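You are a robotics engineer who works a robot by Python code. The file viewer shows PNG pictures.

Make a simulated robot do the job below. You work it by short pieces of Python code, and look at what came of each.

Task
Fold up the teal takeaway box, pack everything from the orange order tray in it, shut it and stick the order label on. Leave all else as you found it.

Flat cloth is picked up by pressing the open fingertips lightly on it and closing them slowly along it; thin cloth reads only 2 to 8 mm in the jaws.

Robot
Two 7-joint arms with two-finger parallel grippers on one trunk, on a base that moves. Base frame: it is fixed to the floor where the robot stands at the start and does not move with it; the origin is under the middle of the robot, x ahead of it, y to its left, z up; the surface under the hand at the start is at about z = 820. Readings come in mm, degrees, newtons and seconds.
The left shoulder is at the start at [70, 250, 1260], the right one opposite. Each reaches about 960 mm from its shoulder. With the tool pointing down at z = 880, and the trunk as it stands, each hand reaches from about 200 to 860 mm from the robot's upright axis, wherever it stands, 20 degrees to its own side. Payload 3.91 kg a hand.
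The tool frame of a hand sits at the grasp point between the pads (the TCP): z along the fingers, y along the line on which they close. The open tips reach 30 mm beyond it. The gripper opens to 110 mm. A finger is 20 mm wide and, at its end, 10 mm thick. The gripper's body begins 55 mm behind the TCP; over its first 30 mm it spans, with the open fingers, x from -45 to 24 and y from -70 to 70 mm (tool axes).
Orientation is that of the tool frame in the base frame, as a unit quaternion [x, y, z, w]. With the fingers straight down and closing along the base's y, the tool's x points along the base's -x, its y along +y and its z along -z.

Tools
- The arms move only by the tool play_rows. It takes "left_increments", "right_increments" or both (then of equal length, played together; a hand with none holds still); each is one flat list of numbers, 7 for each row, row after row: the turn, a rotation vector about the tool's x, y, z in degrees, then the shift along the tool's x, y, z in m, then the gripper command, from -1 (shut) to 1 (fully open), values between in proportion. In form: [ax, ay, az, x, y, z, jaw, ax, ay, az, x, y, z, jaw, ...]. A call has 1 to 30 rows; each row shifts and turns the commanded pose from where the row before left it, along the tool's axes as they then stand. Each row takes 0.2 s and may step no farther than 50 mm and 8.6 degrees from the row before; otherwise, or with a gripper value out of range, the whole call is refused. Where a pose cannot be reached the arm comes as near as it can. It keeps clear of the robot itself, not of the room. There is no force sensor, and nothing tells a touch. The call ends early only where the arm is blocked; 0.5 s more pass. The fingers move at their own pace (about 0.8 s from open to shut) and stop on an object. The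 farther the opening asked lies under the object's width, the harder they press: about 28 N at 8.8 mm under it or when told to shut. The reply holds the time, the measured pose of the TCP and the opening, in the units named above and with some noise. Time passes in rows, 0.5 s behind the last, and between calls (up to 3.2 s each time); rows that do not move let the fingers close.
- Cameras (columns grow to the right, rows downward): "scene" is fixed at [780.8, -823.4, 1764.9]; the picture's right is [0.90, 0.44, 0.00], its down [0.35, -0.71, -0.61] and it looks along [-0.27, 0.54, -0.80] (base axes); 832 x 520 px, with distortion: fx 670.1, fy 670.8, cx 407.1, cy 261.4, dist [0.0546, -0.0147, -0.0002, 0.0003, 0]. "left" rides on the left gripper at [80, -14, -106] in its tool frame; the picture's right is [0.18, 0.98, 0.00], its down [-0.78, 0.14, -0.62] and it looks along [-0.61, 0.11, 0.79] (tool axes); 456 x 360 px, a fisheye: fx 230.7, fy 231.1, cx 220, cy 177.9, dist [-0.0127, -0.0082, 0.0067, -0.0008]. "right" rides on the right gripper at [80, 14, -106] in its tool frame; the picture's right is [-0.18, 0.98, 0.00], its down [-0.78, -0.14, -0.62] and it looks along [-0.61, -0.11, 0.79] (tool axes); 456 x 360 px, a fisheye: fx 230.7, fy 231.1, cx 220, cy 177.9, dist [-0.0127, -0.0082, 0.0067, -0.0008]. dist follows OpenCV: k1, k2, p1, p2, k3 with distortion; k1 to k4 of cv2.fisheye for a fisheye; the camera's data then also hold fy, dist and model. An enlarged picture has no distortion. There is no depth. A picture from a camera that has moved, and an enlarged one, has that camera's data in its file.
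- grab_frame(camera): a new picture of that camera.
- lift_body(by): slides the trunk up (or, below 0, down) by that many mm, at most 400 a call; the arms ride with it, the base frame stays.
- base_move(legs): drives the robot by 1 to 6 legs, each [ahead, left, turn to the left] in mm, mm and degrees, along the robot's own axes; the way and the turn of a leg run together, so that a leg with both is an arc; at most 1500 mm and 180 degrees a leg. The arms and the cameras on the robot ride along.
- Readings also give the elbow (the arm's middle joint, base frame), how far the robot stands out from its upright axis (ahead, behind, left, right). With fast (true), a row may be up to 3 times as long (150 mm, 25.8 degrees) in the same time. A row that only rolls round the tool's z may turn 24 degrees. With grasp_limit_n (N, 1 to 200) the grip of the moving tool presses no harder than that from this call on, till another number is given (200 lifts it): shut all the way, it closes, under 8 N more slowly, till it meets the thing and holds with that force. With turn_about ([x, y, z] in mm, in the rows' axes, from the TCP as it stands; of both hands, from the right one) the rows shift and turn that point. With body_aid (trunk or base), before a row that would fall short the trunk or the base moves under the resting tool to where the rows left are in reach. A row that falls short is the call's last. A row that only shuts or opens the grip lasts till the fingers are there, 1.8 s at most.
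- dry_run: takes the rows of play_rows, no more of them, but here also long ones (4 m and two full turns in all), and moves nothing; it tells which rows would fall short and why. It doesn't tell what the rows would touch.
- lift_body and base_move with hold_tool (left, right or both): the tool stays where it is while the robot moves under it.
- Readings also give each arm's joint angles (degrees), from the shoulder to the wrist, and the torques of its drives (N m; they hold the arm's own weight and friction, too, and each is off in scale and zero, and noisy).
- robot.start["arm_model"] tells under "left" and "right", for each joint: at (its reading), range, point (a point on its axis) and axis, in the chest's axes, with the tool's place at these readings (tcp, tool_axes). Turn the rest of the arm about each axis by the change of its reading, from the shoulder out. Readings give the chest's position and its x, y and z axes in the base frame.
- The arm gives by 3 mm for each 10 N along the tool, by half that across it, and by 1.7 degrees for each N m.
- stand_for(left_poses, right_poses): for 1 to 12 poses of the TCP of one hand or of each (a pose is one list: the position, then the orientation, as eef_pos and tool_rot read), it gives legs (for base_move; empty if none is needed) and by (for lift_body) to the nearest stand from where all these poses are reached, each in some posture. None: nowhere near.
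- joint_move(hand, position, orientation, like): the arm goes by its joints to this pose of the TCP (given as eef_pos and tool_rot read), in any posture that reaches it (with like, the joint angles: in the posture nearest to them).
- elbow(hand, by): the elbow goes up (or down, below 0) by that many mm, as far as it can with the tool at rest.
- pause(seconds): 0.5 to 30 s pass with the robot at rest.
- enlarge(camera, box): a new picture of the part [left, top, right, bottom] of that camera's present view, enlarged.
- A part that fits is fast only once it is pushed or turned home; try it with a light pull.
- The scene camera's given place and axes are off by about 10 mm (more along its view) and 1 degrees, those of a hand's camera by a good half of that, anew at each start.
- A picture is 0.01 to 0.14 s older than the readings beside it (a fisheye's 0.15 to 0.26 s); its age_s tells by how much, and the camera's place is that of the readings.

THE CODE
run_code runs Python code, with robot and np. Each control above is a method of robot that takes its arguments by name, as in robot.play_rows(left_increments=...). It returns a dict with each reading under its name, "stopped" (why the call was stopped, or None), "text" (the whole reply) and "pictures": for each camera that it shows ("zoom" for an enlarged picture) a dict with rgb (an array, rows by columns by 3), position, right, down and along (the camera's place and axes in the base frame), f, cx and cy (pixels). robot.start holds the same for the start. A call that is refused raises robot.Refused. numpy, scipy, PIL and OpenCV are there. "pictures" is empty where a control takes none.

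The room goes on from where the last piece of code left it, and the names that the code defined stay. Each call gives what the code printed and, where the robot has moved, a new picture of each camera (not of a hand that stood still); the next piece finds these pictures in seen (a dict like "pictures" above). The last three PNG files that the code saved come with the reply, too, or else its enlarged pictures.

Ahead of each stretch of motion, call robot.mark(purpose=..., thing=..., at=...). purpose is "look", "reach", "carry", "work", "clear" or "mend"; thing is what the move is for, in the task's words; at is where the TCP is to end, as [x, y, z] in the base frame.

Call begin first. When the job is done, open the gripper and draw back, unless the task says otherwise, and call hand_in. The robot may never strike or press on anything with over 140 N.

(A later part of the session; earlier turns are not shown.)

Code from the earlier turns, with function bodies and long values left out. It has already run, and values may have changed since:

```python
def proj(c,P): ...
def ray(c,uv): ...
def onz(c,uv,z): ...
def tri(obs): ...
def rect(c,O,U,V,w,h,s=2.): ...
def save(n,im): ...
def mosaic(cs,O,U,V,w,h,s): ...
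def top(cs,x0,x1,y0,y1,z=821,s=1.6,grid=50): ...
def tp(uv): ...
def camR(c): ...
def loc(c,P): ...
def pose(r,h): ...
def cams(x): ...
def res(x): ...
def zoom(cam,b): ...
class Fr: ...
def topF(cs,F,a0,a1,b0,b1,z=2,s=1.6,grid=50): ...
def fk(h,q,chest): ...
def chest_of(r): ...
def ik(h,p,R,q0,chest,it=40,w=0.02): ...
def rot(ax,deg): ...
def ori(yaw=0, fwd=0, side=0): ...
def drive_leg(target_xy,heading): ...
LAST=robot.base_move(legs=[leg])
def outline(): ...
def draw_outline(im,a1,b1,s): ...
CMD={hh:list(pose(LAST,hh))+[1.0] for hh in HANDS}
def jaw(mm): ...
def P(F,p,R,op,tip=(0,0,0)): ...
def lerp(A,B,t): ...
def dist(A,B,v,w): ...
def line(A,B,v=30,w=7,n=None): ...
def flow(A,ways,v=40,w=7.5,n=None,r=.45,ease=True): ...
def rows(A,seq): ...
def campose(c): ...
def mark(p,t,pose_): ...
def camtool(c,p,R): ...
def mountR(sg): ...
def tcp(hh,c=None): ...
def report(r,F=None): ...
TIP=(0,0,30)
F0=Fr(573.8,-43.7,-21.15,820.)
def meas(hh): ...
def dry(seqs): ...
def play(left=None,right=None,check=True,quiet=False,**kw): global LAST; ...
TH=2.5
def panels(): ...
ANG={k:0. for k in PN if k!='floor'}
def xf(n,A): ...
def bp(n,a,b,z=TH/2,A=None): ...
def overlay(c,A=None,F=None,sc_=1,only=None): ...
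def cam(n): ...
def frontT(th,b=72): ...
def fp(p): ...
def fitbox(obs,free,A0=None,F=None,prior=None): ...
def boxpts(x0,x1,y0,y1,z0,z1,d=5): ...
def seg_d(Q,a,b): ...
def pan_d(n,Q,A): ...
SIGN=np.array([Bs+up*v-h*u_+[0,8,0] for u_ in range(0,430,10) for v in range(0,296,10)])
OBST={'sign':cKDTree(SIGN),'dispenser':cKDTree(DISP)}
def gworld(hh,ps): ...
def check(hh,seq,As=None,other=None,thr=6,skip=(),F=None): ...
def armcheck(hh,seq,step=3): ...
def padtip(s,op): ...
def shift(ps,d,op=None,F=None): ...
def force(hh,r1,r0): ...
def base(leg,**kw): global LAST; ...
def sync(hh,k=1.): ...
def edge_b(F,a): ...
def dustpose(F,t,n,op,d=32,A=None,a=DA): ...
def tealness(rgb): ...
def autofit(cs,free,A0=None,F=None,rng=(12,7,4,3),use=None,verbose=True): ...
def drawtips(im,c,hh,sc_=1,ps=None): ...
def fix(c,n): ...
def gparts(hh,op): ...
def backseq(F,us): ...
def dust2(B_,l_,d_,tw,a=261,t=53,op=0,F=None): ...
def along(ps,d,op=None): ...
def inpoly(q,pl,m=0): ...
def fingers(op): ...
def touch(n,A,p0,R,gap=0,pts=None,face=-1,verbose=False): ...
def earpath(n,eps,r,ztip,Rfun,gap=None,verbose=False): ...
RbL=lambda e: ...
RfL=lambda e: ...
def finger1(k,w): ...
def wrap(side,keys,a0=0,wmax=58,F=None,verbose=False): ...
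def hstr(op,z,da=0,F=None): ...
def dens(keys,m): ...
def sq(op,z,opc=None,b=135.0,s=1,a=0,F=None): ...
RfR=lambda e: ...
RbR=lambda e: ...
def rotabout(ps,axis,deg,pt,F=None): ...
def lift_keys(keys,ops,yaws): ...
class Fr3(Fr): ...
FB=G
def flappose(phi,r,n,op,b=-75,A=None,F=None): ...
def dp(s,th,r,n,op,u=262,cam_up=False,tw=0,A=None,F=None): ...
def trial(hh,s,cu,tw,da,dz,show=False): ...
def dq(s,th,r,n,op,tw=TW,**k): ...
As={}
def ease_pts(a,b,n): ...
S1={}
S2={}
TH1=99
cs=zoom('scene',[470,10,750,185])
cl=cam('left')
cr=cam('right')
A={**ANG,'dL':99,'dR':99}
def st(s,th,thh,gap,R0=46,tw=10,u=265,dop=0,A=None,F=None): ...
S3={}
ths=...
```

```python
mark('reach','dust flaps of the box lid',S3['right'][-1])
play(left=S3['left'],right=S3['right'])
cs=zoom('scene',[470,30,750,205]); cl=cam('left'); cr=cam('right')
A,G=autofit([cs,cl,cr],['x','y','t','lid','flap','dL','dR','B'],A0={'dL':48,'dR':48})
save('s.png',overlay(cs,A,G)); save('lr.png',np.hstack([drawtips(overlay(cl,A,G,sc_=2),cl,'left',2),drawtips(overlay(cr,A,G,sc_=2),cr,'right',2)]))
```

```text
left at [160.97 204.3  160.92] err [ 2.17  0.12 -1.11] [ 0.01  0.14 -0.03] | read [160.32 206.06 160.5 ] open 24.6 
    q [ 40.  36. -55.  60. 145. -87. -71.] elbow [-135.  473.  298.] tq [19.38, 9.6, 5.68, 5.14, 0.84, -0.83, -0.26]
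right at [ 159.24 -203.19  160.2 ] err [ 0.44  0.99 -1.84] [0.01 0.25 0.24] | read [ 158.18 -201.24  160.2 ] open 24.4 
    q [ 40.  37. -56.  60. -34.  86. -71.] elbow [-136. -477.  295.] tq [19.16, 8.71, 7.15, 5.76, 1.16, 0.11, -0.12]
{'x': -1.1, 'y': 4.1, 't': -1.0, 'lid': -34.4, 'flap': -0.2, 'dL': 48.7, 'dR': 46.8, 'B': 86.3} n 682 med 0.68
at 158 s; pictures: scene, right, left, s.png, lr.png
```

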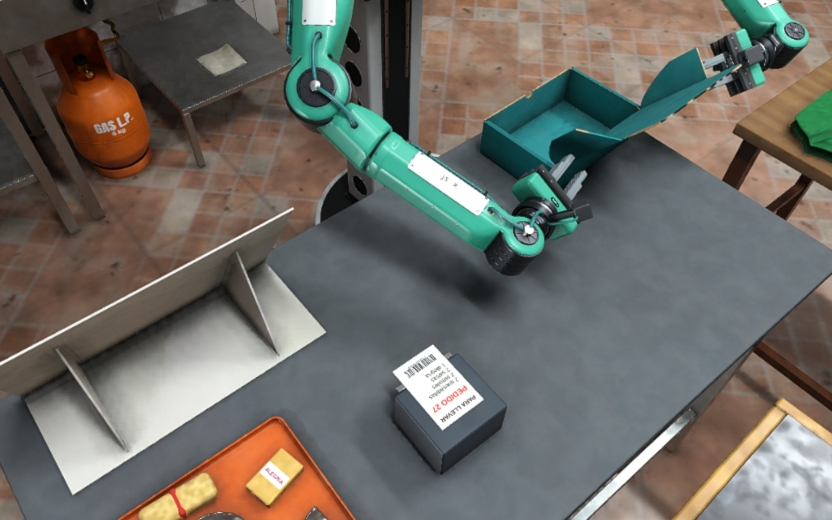

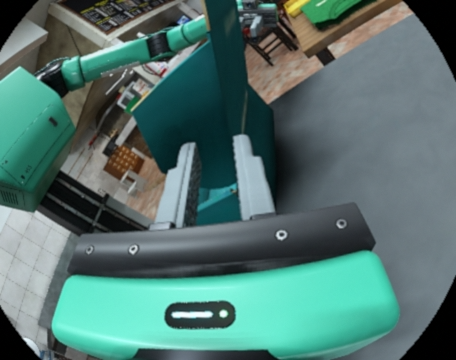

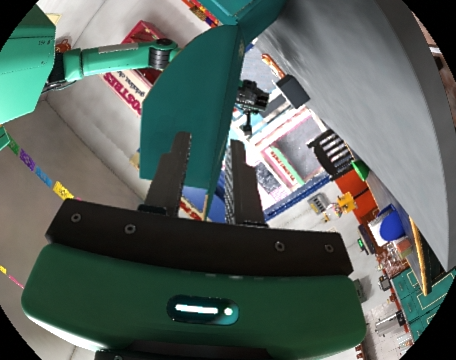

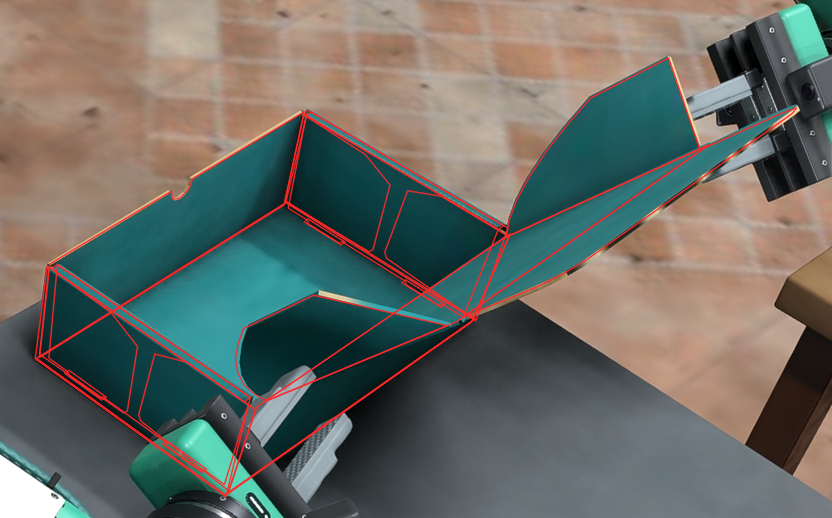

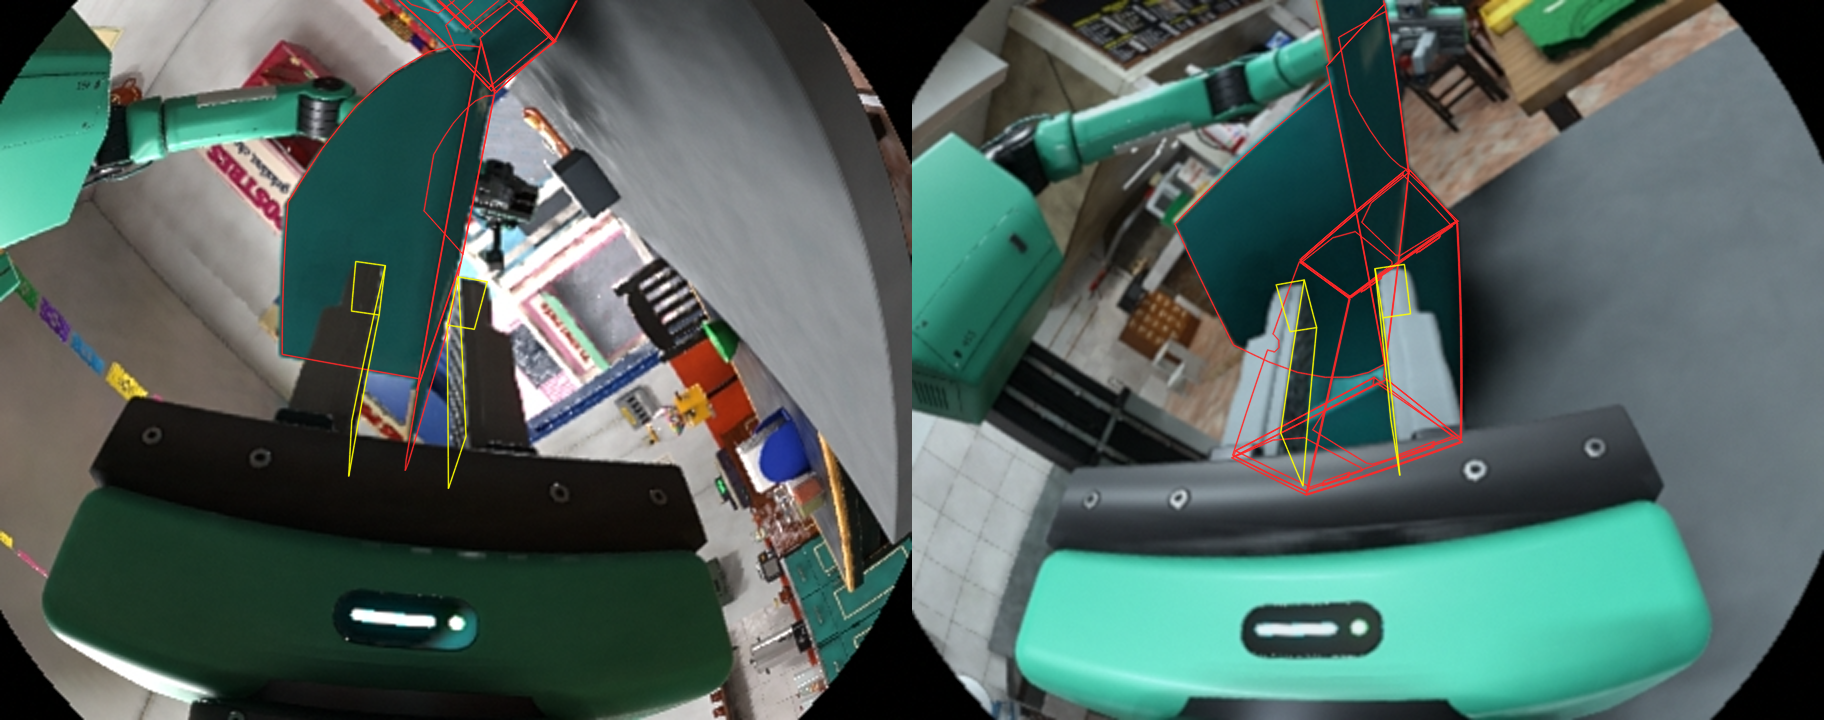

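```python
FB=G; ANG.update(A)
def stc(s,th,thh,op,**k):
    o0=(st(s,th,thh,0,**k)[2]+1)*55
    return st(s,th,thh,(op-o0)*np.cos(np.radians(thh)),**k)
S4={}
ths=[34,42,52,63,74,85,96,106,113]
for hh,s in (('left',1),('right',-1)):
    S4[hh]=[stc(s,28,-10,40,R0=54),stc(s,31,-11,52,R0=49)]+[stc(s,t,-12,52) for t in ths]
AA=[{'dL':max(t,48),'dR':max(t,47)} for t in [0,0]+ths]
for hh,o in (('left','right'),('right','left')): check(hh,S4[hh],As=AA,other=S4[o],thr=5)
mark('work','dust flaps of the box lid',S4['right'][-1])
play(left=S4['left'],right=S4['right'])
cs=zoom('scene',[470,30,750,205]); cl=cam('left'); cr=cam('right')
A={**ANG,'dL':113,'dR':113}
save('s.png',overlay(cs,A)); save('lr.png',np.hstack([drawtips(overlay(cl,A,sc_=2),cl,'left',2),drawtips(overlay(cr,A,sc_=2),cr,'right',2)]))
```

```text
left ('f-', 'dL') [(3, 5.0), '...', (5, -0.2), '...', (10, 0.4)]
   right ('f-', 'dR') [(3, 4.2), '...', (5, -0.2), '...', (10, 0.4)]
left at [150.55 132.69 168.01] err [ 1.83  0.61 -1.39] [-0.3   0.09 -0.26] | read [149.21 134.96 166.3 ] open 52.0 
    q [ 38.  31. -52.  64. 140. -83. -67.] elbow [-140.  435.  275.] tq [20.89, 4.47, 5.13, 6.57, 0.92, -0.74, -0.31]
right at [ 149.73 -131.45  167.97] err [ 1.01  0.63 -1.43] [0.25 0.02 0.33] | read [ 148.96 -129.48  168.3 ] open 52.6 
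    q [ 39.  33. -57.  67. -35.  79. -68.] elbow [-121. -463.  281.] tq [18.99, 5.25, 6.91, 7.29, 1.19, -0.13, -0.09]
at 161 s; pictures: scene, right, left, s.png, lr.png
```

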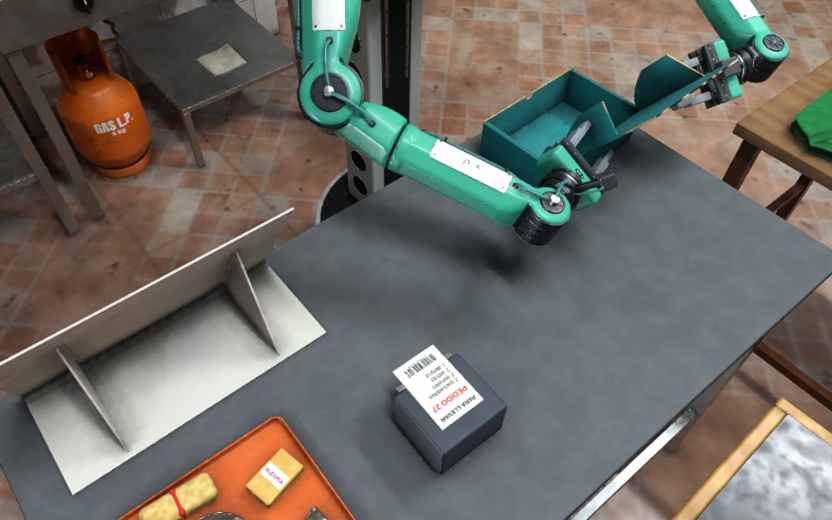

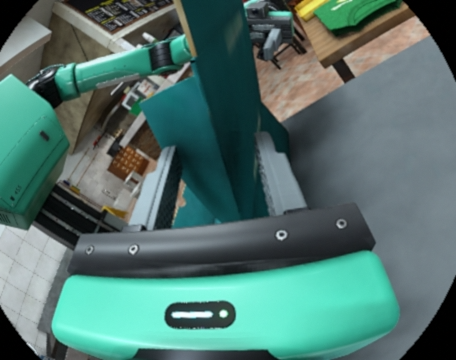

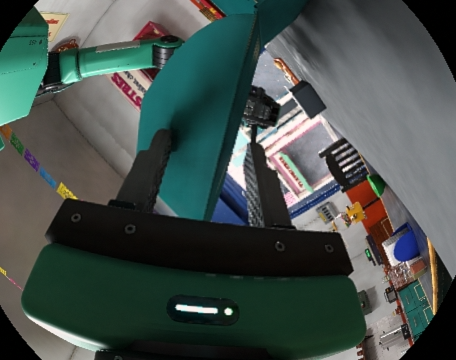

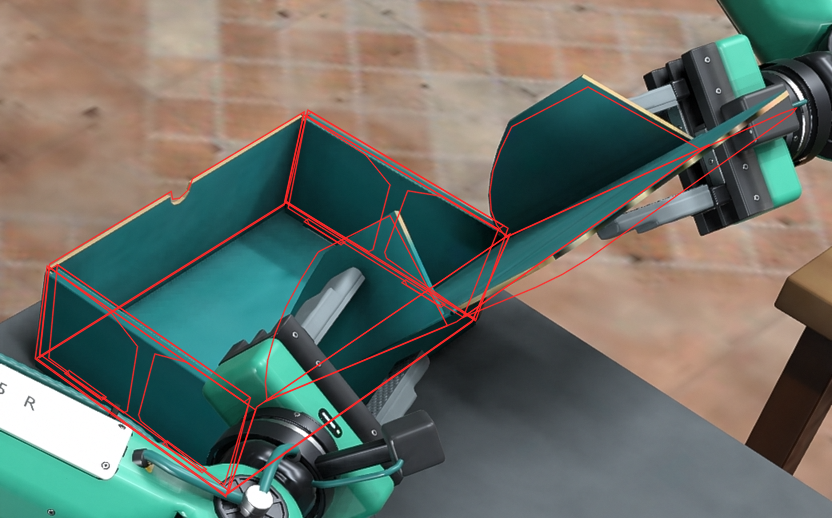

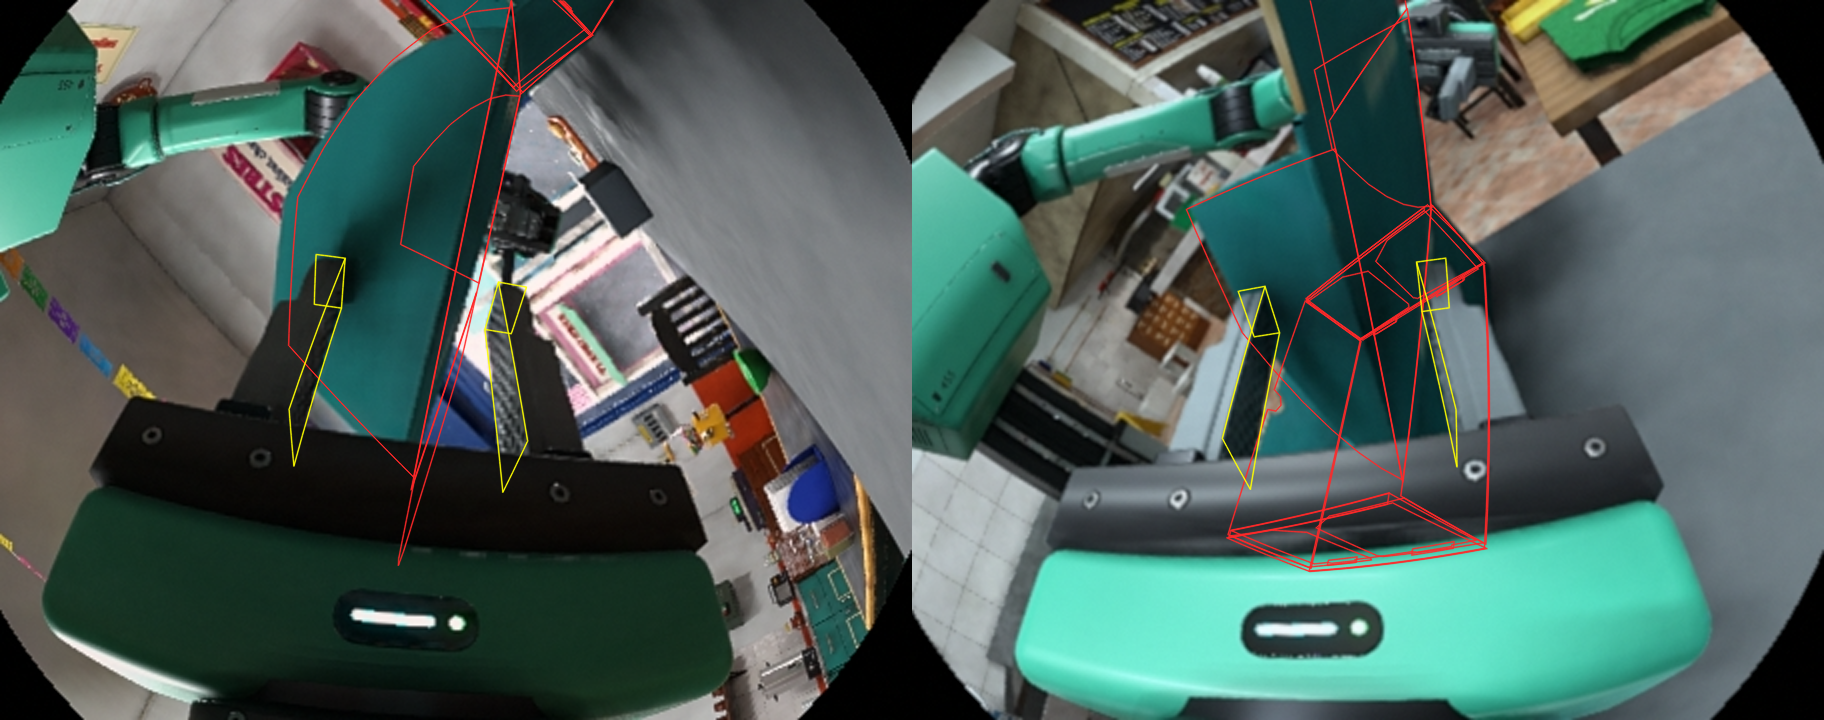

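```python
S5={}
pl=[(124,-11,45),(136,-9,36),(148,-6,26),(159,-3,16),(168,-1,9),(172,0,5)]
for hh,s in (('left',1),('right',-1)):
    S5[hh]=[stc(s,t,h,o,R0=44) for t,h,o in pl[:-1]]
    e=st(s,172,0,0,R0=44); e[2]=jaw(5); S5[hh]+=[e]
    print([round((st(s,t,h,0,R0=44)[2]+1)*55,1) for t,h,o in pl])
mark('work','dust flaps of the box lid',S5['right'][-1])
play(left=S5['left'],right=S5['right'])
cs=zoom('scene',[470,30,750,205]); cl=cam('left'); cr=cam('right')
A={**ANG,'dL':171,'dR':171}
save('s.png',overlay(cs,A,only=['floor','F','lid','flap'])); save('lr.png',np.hstack([drawtips(overlay(cl,A,sc_=2),cl,'left',2),drawtips(overlay(cr,A,sc_=2),cr,'right',2)]))
```

```text
[36.9, 31.8, 25.2, 18.2, 11.7, 8.8]
[36.9, 31.8, 25.2, 18.2, 11.7, 8.8]
left at [153.72 111.91 165.58] err [ 1.13  2.54 -0.79] [ 0.49 -0.12 -0.06] | read [152.55 113.09 164.2 ] open 6.9 
    q [ 36.  34. -53.  74. 136. -68. -61.] elbow [-155.  454.  275.] tq [19.21, 2.82, 4.96, 7.09, 0.69, -0.17, -0.32]
right at [ 151.72 -111.71  165.26] err [-0.88 -2.34 -1.11] [0.36 0.08 0.12] | read [ 152.41 -110.99  165.1 ] open 8.5 
    q [ 38.  37. -58.  76. -40.  62. -62.] elbow [-140. -483.  284.] tq [18.52, 2.38, 7.11, 9.5, 1.45, -0.11, -0.07]
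at 163 s; pictures: scene, right, left, s.png, lr.png
```

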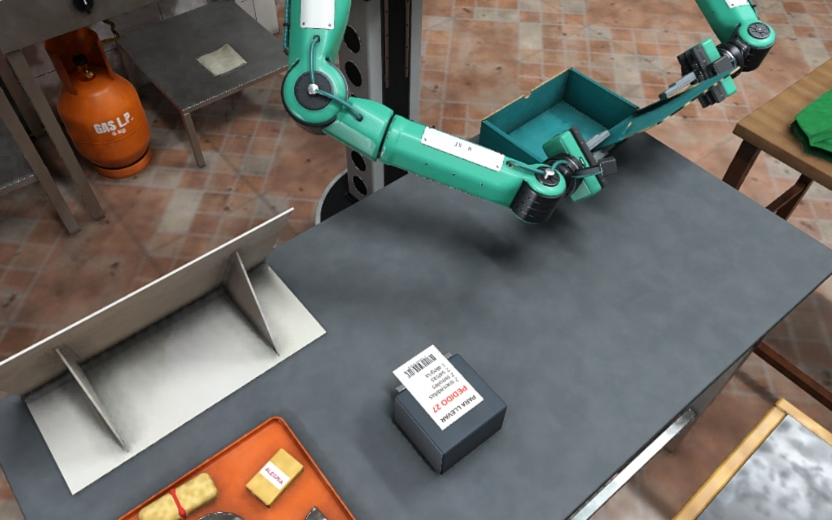

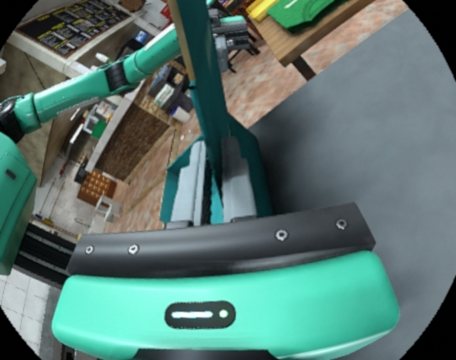

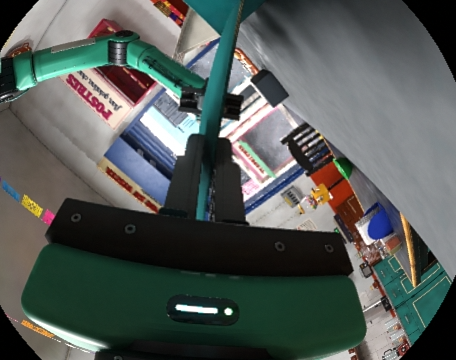

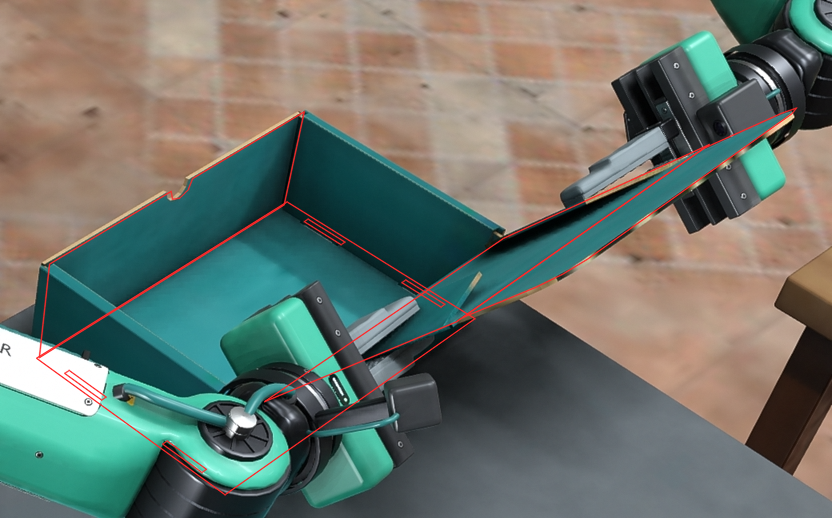

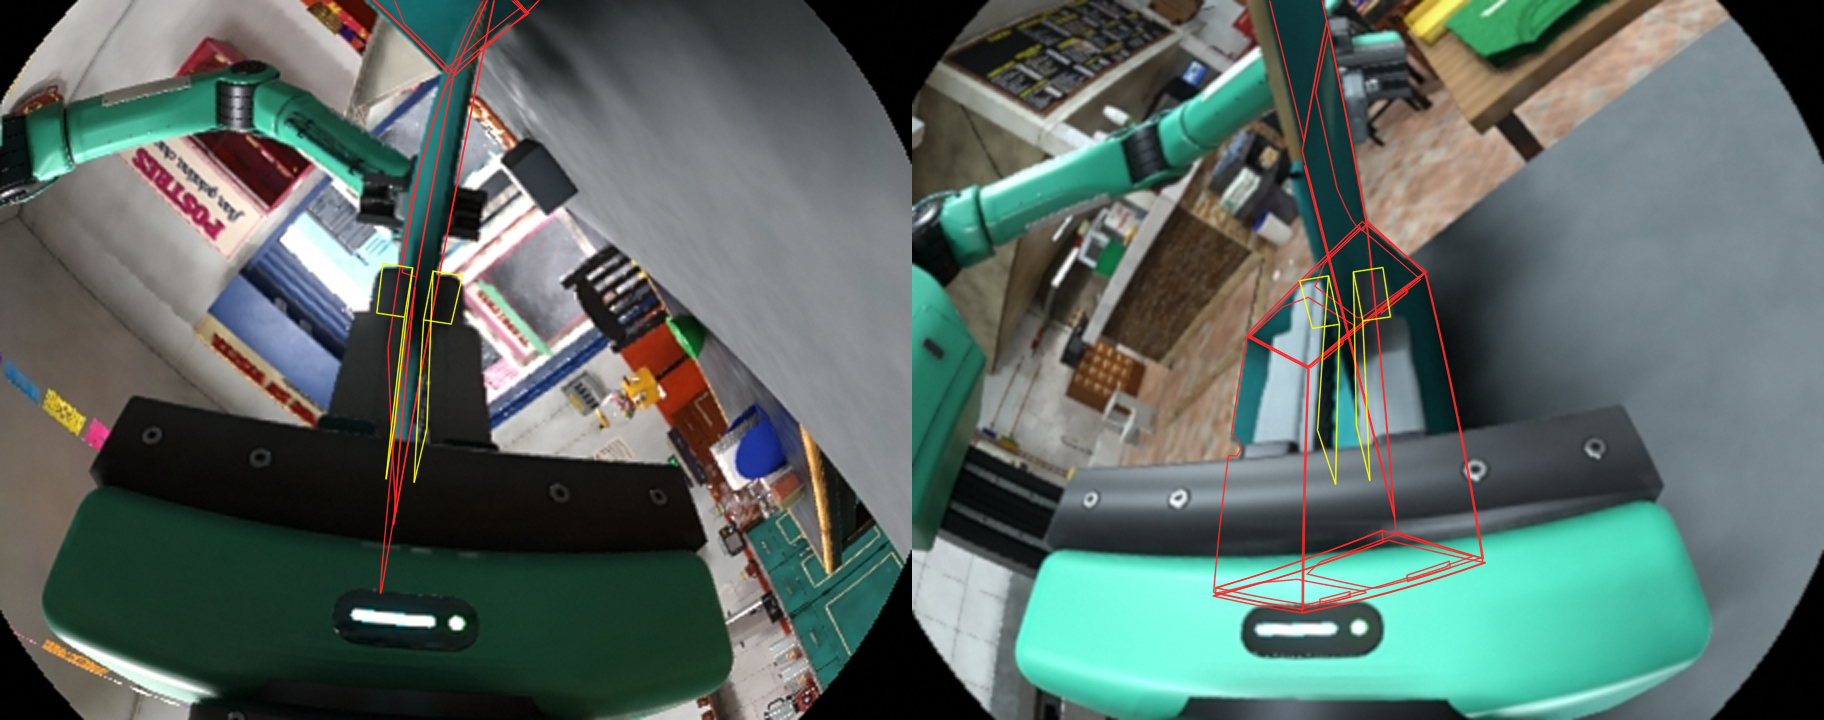

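```python
S6={}
pl=[(163,-2,16),(146,-6,30),(126,-10,44),(103,-10,52),(80,-8,56)]
for hh,s in (('left',1),('right',-1)):
    S6[hh]=[stc(s,t,h,o,R0=44) for t,h,o in pl]
    S6[hh]+=[shift(S6[hh][-1],[0,s*18,0])]
mark('clear','dust flaps of the box lid',S6['right'][-1])
play(left=S6['left'],right=S6['right'])
cs=zoom('scene',[470,30,750,205]); cl=cam('left'); cr=cam('right')
A,G=autofit([cs,cl,cr],['x','y','t','lid','flap','dL','dR','B'],A0={'dL':90,'dR':90})
save('s.png',overlay(cs,A,G)); save('lr.png',np.hstack([drawtips(overlay(cl,A,G,sc_=2),cl,'left',2),drawtips(overlay(cr,A,G,sc_=2),cr,'right',2)]))
```

```text
left at [153.47 176.68 166.86] err [ 3.14  0.77 -1.28] [-0.32  0.17 -0.25] | read [152.36 177.64 163.3 ] open 56.2 
    q [ 38.  36. -51.  65. 141. -83. -67.] elbow [-155.  463.  284.] tq [19.02, 8.39, 5.76, 5.71, 0.88, -0.89, -0.35]
right at [ 149.68 -176.07  165.61] err [-0.65 -0.16 -2.52] [0.2  0.22 0.36] | read [ 149.37 -173.73  166.8 ] open 56.1 
    q [ 38.  38. -55.  69. -35.  78. -68.] elbow [-141. -490.  292.] tq [18.38, 8.7, 7.67, 5.79, 1.18, 0.22, -0.18]
{'x': 1.6, 'y': -3.1, 't': -1.0, 'lid': -35.8, 'flap': 1.6, 'dL': 90.4, 'dR': 88.5, 'B': 85.7} n 819 med 0.72
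at 164 s; pictures: scene, right, left, s.png, lr.png
```

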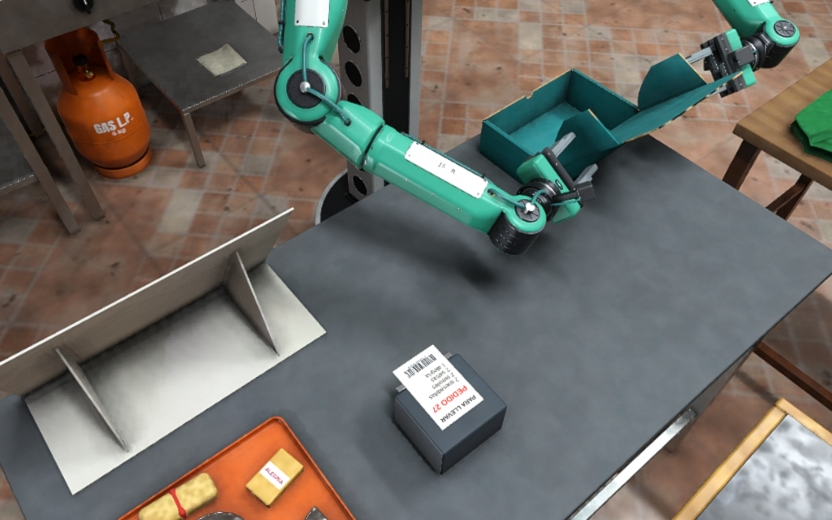

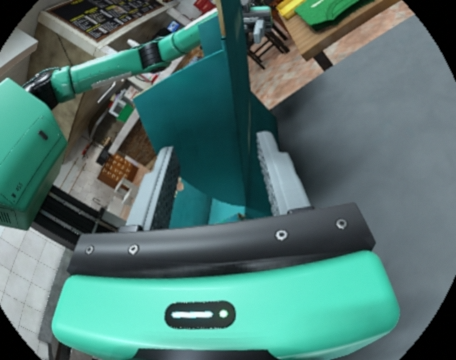

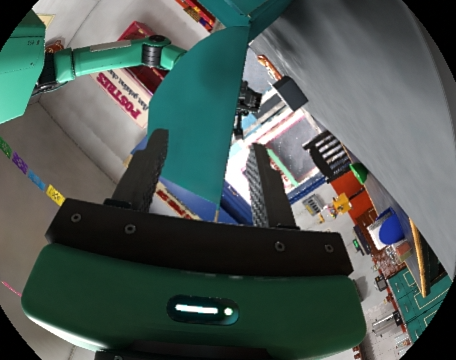

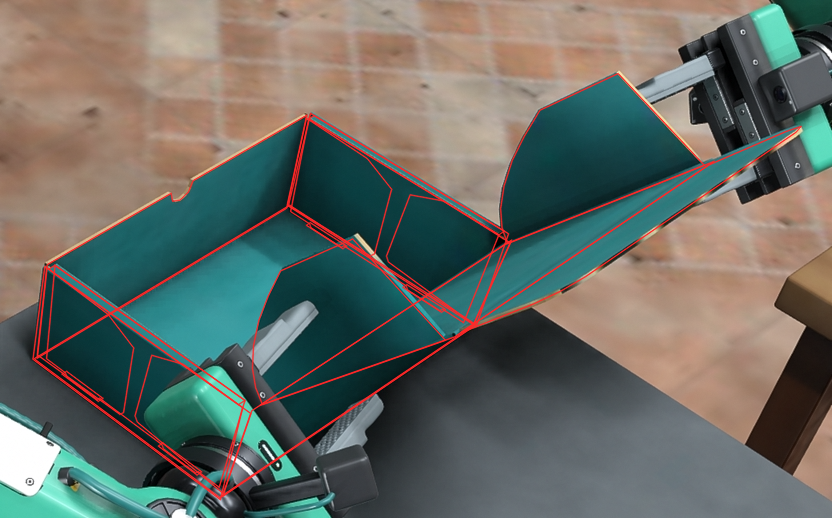

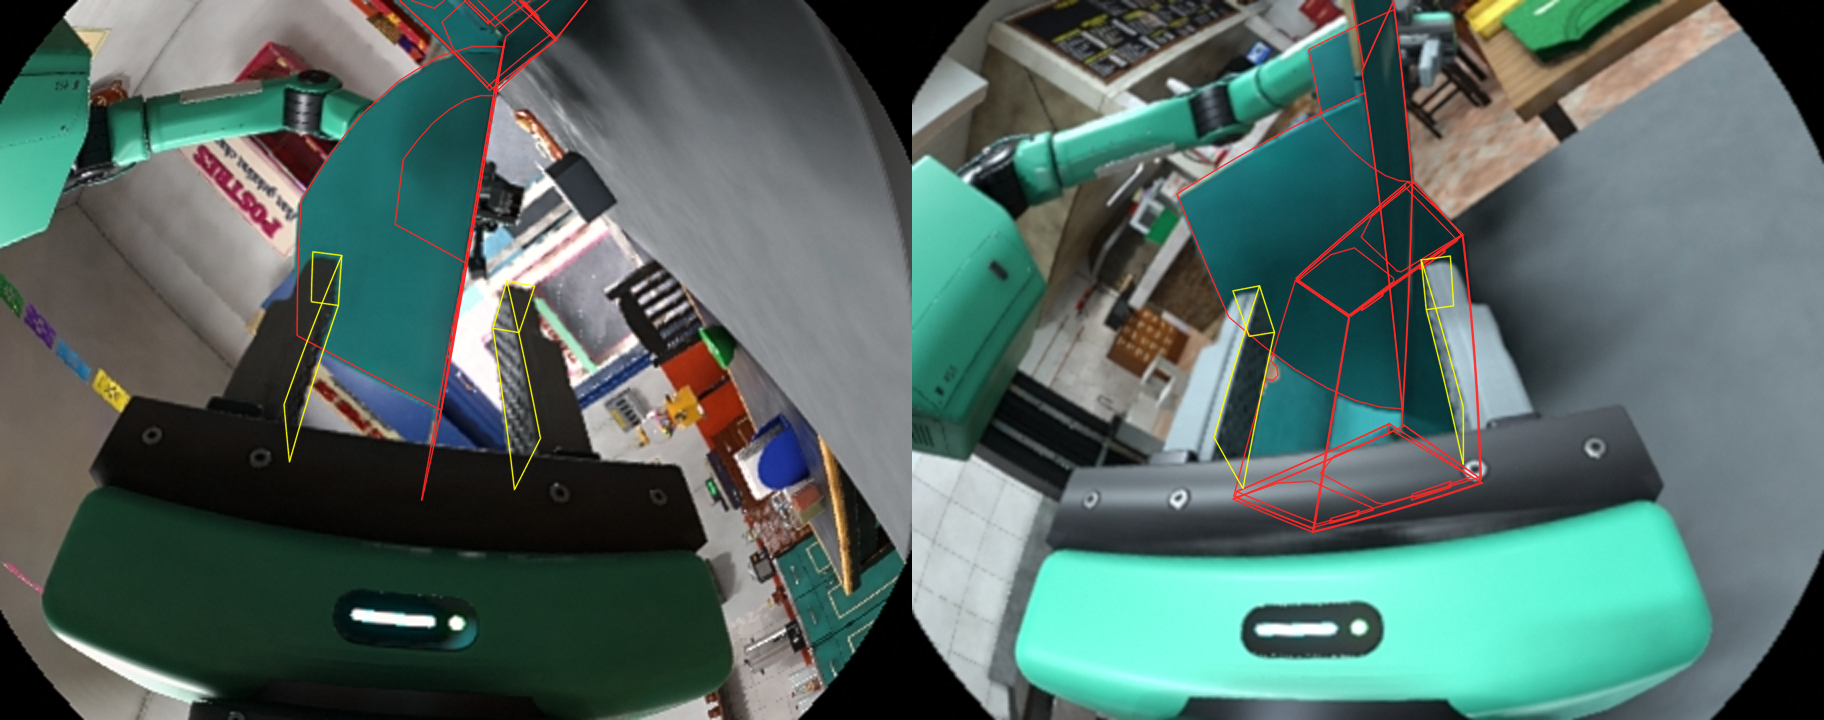

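```python
FB=G; ANG.update(A); print(F0.l(FB.o),FB.ang)
def fp(phi,r,b,op,tilt,n=0,A=None,F=None):
    A={**ANG,**(A or {}),'flap':phi}; R,t=xf('flap',A); c,s_=np.cos(np.radians(tilt)),np.sin(np.radians(tilt))
    z=np.array([-s_,c,0]); x=np.array([c,s_,0]); y=np.cross(z,x)
    return P(F or FB,R@np.array([337+r,b,TH/2+n])+t+[0,0,1.5],R@np.c_[x,y,z],op,tip=TIP)
for tilt in (15,25,35,45,60):
    g=fp(1,40,-78,20,tilt); pre=along(g,[0,0,-65],44)
    seq=flow(CMD['right'],[pre,g]); n0=len(seq)
    phs=np.linspace(1,106,15); s2=[fp(p,40,-78,0,tilt) for p in phs]
    q=np.array(LAST['right_joint angles']); ch=chest_of(LAST); Q=[];E=[]
    for ps in seq+s2:
        q,ep,er,pts=ik('right',ps[0],ps[1],q,ch,w=0.004); Q.append(q); E.append(ep+er*5)
    Q=np.array(Q); print(tilt,'err',round(max(E),1),'minq6',np.abs(Q[:,5]).min().round(),'dq',np.abs(np.diff(Q,axis=0)).max().round(),np.round(Q[n0]),np.round(Q[-1]))
    check('right',s2,As=[{'flap':p} for p in phs],thr=8,skip=(('f+','flap'),('f-','flap')),other=[sq(20,20,b=140)])
print(SIGN[[0,-1]],F0.l(SIGN[[0,-1]]),len(SIGN))
for k,t in OBST.items(): L=F0.l(t.data); print(k,L.min(0),L.max(0))
```

```text
[-92.32 306.15   0.  ] -23.266632755836763
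15 err 0.0 minq6 43.0 dq 9.0 [ 52.  33. -60.  67. -41.  70. -52.] [  22.   36.  -35.   96.  -61.   44. -145.]
   right ('f-', 'dR') [(12, 3.4), (13, -0.7), (14, -1.0)]
25 err 0.0 minq6 27.0 dq 11.0 [ 58.  31. -64.  64. -46.  76. -49.] [  24.   42.  -43.  103.  -69.   27. -134.]
   right ('f-', 'dR') [(12, 6.0), (13, -0.5), (14, -0.6)]
35 err 0.0 minq6 7.0 dq 7.0 [ 63.  29. -68.  60. -50.  82. -47.] [  39.   51.  -67.  110. -115.    7.  -80.]
   right ('f-', 'dR') [(13, 1.2), (14, -1.2)]
45 err 0.0 minq6 20.0 dq 13.0 [ 68.  25. -73.  56. -54.  89. -46.] [  32.   48.  -59.  115. -161.   20.  -39.]
   right ('f-', 'dR') [(13, 3.4), (14, -1.0)]
60 err 22.3 minq6 45.0 dq 33.0 [ 74.  19. -80.  49. -59.  98. -47.] [   7.   22.  -27.  120. -163.   45.  -68.]
   right clear
[[ 232.8  -247.9   820.  ]
 [ 191.31 -692.35 1067.7 ]] [[-244.35 -313.48    0.  ]
 [-122.69 -742.96  247.7 ]] 1290
sign [-273.14 -742.96    0.  ] [ -93.9  -313.48  247.7 ]
dispenser [ 141.22 -372.49    0.  ] [ 282.78 -223.51   74.  ]
at 164 s; pictures: none, as the robot has not moved
```

```python
TI=47
phs=ease_pts(1.5,104,16); s2=[fp(p,47,-64,0,TI) for p in phs]
gL=P(FB,[0,129.7,30],ori(),30,tip=TIP)
check('right',s2,As=[{'flap':p} for p in phs],thr=12,skip=(('f+','flap'),('f-','flap')),other=[gL])
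g=fp(1.5,47,-64,24,TI); pre=along(g,[0,0,-62],44)
m1=shift(CMD['right'],[22,-28,30],48)
sR=flow(CMD['right'],[m1,pre,g],v=30,w=7,n=20)
upL=P(FB,[5,135,112],ori(),34,tip=TIP)
mid=shift(lerp(CMD['left'],upL,.4),[-5,50,25],44)
sL=flow(CMD['left'],[shift(CMD['left'],[-6,25,5]),mid,upL,gL],v=40,w=8,n=24)
print(max(dist(a,b,50,8.6) for a,b in zip([CMD['left']]+sL[:-1],sL)))
check('right',sR,other=sL,thr=9); check('left',sL,other=sR,thr=9)
sR2=sR+[sR[-1]]*4
print(dry({'left':sL,'right':sR2+s2}))
armcheck('right',sR+s2,4); armcheck('left',sL,4)
```

```text
right ('f-', 'dR') [(15, 11.0)]
0.6348150322019718
   right clear
   left clear
True
     ([39, 38, -55, 67, -35, 79, -68], 0, 188)
     ([44, 39, -56, 65, -36, 82, -64], 0, 181)
     ([55, 35, -62, 62, -44, 85, -55], 0, 209)
     ([66, 29, -68, 55, -51, 91, -50], 0, 257)
     ([71, 23, -72, 52, -55, 93, -47], 0, 297)
     ([69, 25, -73, 58, -57, 87, -46], 0, 285)
     ([68, 36, -74, 84, -71, 66, -47], 0, 239)
     ([65, 45, -77, 105, -97, 44, -43], 0, 224)
     ([52, 49, -74, 116, -144, 30, -29], 0, 209)
     ([32, 46, -58, 117, -163, 26, -36], 0, 221)
     ([37, 36, -50, 65, 140, -84, -66], 0, 996)
     ([35, 48, -52, 83, 133, -67, -50], 0, 996)
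     ([40, 57, -62, 100, 115, -51, -21], 0, 994)
     ([49, 58, -74, 112, 85, -49, 21], 0, 932)
     ([54, 50, -80, 118, 64, -67, 54], 0, 850)
     ([54, 39, -86, 115, 57, -85, 74], 0, 767)
     ([50, 37, -88, 109, 52, -80, 73], 0, 759)
at 164 s; pictures: scene
```

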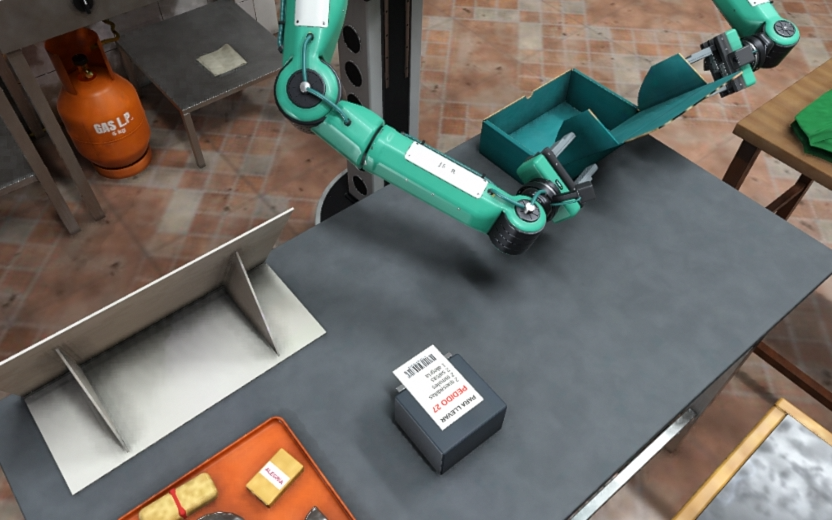

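```python
sL=flow(CMD['left'],[shift(CMD['left'],[-6,25,5]),mid,upL,gL],v=40,w=8,n=21)
sR=flow(CMD['right'],[m1,pre,g],v=30,w=7,n=21)
sL+=[shift(gL,[0,0,0],0)]; sR+=[shift(g,[0,0,0],0)]
mark('reach','front flap of the box lid',g)
play(left=sL,right=sR)
cs=zoom('scene',[470,30,750,205]); cl=cam('left'); cr=cam('right')
A,G=autofit([cs,cl,cr],['x','y','t','lid','flap','dL','dR'])
save('s.png',overlay(cs,A,G)); save('lr.png',np.hstack([drawtips(overlay(cl,A,G,sc_=2),cl,'left',2),drawtips(overlay(cr,A,G,sc_=2),cr,'right',2)]))
```

```text
left at [  1.11 132.53  60.74] err [1.11 2.83 0.74] [-0.1   0.21 -0.27] | read [  0.09 132.04  58.6 ] open 9.2 
    q [ 50.  38. -88. 109.  52. -80.  73.] elbow [-124.  472.  327.] tq [15.98, 4.85, 6.51, 5.24, -0.01, -0.61, -0.35]
right at [246.74 -83.93 266.04] err [ 2.07  0.53 -1.07] [0.36 0.16 0.17] | read [244.17 -81.95 264.8 ] open 2.2 
    q [ 68.  23. -72.  56. -56.  89. -45.] elbow [   4. -391.  409.] tq [26.75, 1.51, 7.8, 3.44, 1.09, -0.08, -0.2]
{'x': 0.4, 'y': 2.4, 't': -0.1, 'lid': -35.5, 'flap': 0.4, 'dL': 90.4, 'dR': 261.1} n 483 med 0.55
at 170 s; pictures: scene, right, left, s.png, lr.png
```

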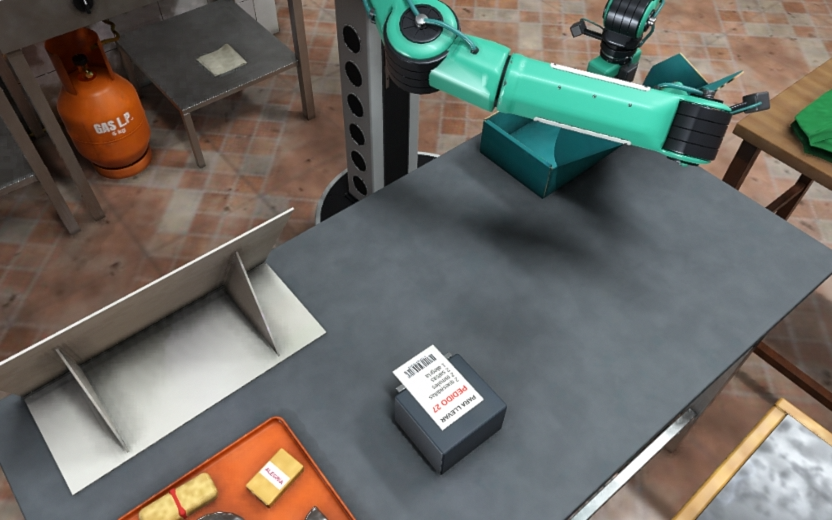

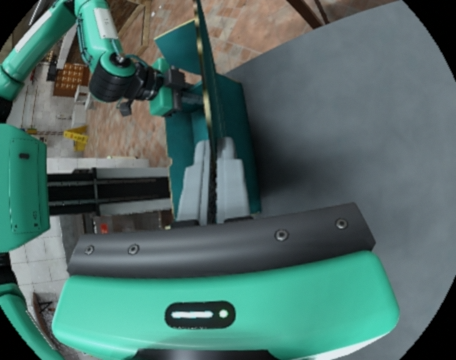

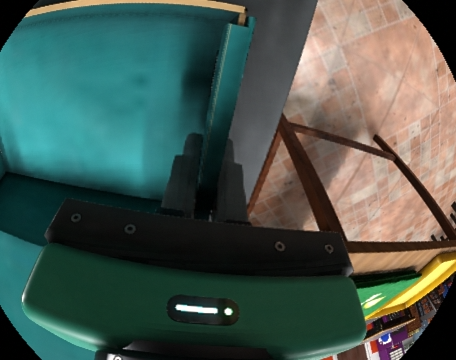

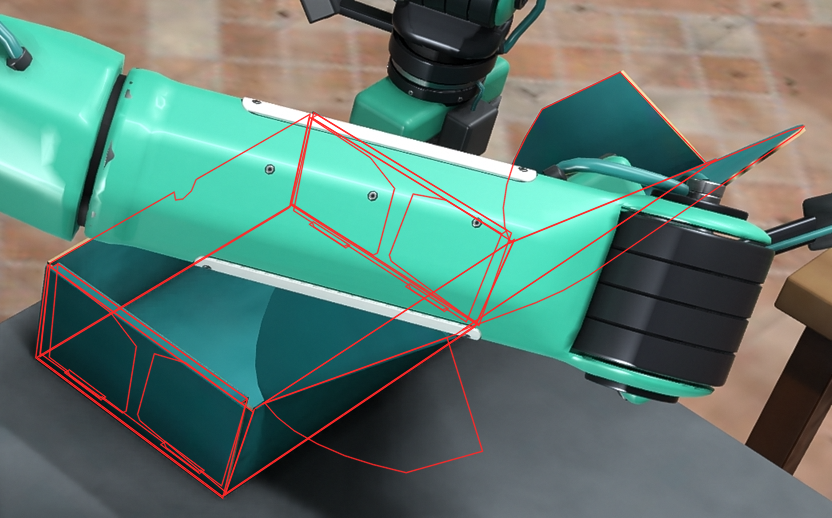

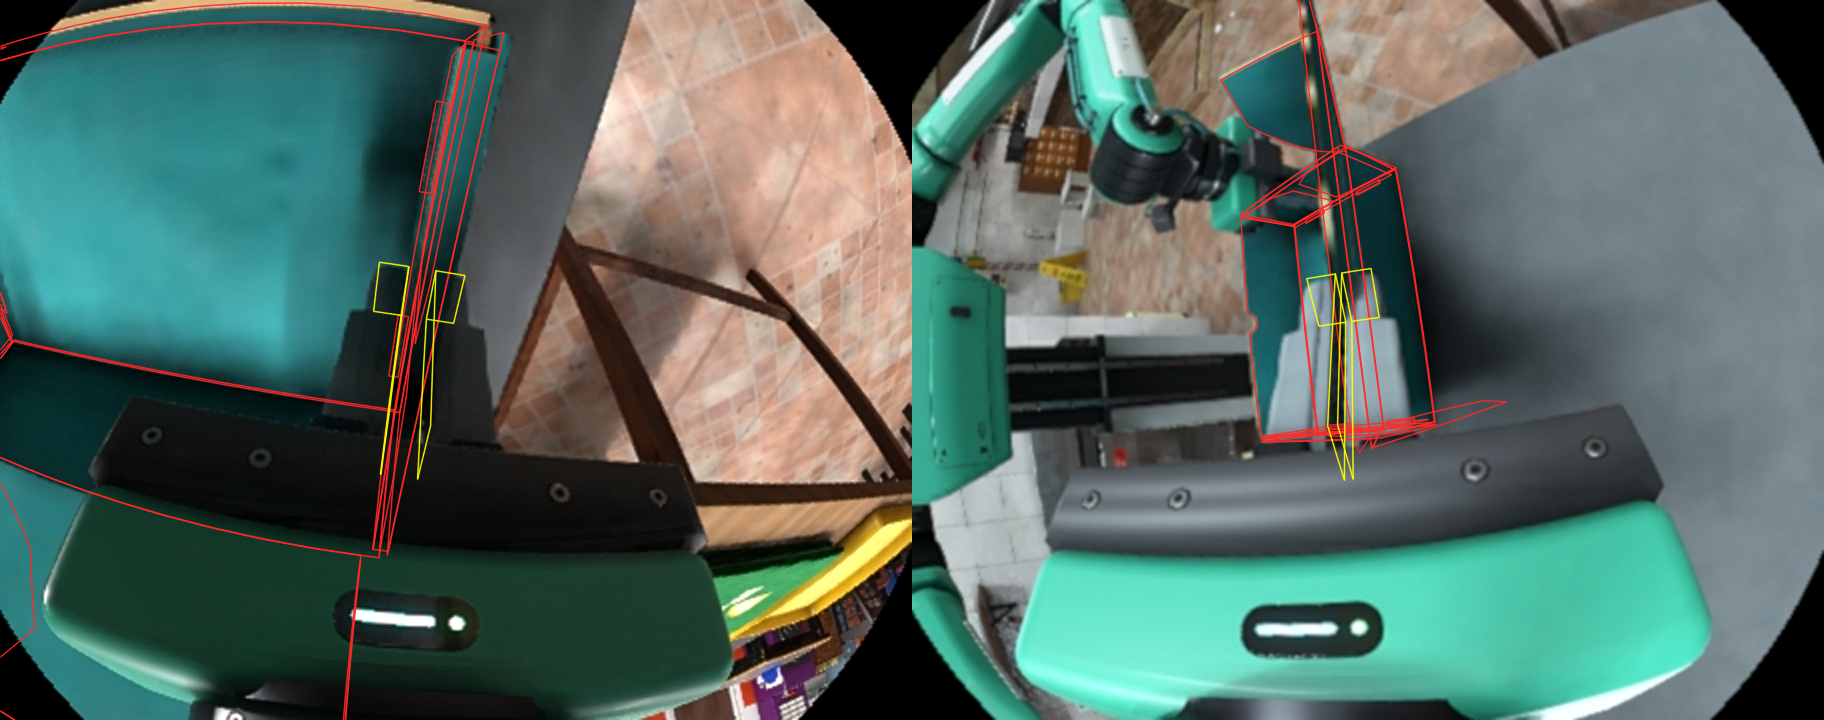

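```python
mark('work','front flap of the box lid',s2[-1])
play(right=s2)
cs=zoom('scene',[470,10,750,185]); cr=cam('right')
A={**ANG,'flap':104}
save('s.png',overlay(cs,A)); save('lr.png',drawtips(overlay(cr,A,sc_=2),cr,'right',2))
```

```text
left at [  1.15 131.88  61.23] err [1.15 2.18 1.23] [ 0.02  0.12 -0.31] | read [  0.11 131.5   59.1 ] open 9.2 
    q [ 50.  38. -88. 109.  52. -80.  73.] elbow [-124.  472.  327.] tq [15.61, 6.12, 5.87, 5.14, 0.07, -1.13, -0.29]
right at [139.24 -83.02 243.7 ] err [-0.51  1.44  0.17] [-0.18 -0.06  0.04] | read [140.14 -83.03 243.6 ] open 2.1 
    q [  32.   45.  -58.  118. -164.   27.  -35.] elbow [-181. -528.  299.] tq [12.7, 8.53, 6.22, 5.56, 0.29, -0.23, -0.07]
at 173 s; pictures: scene, right, s.png, lr.png
```

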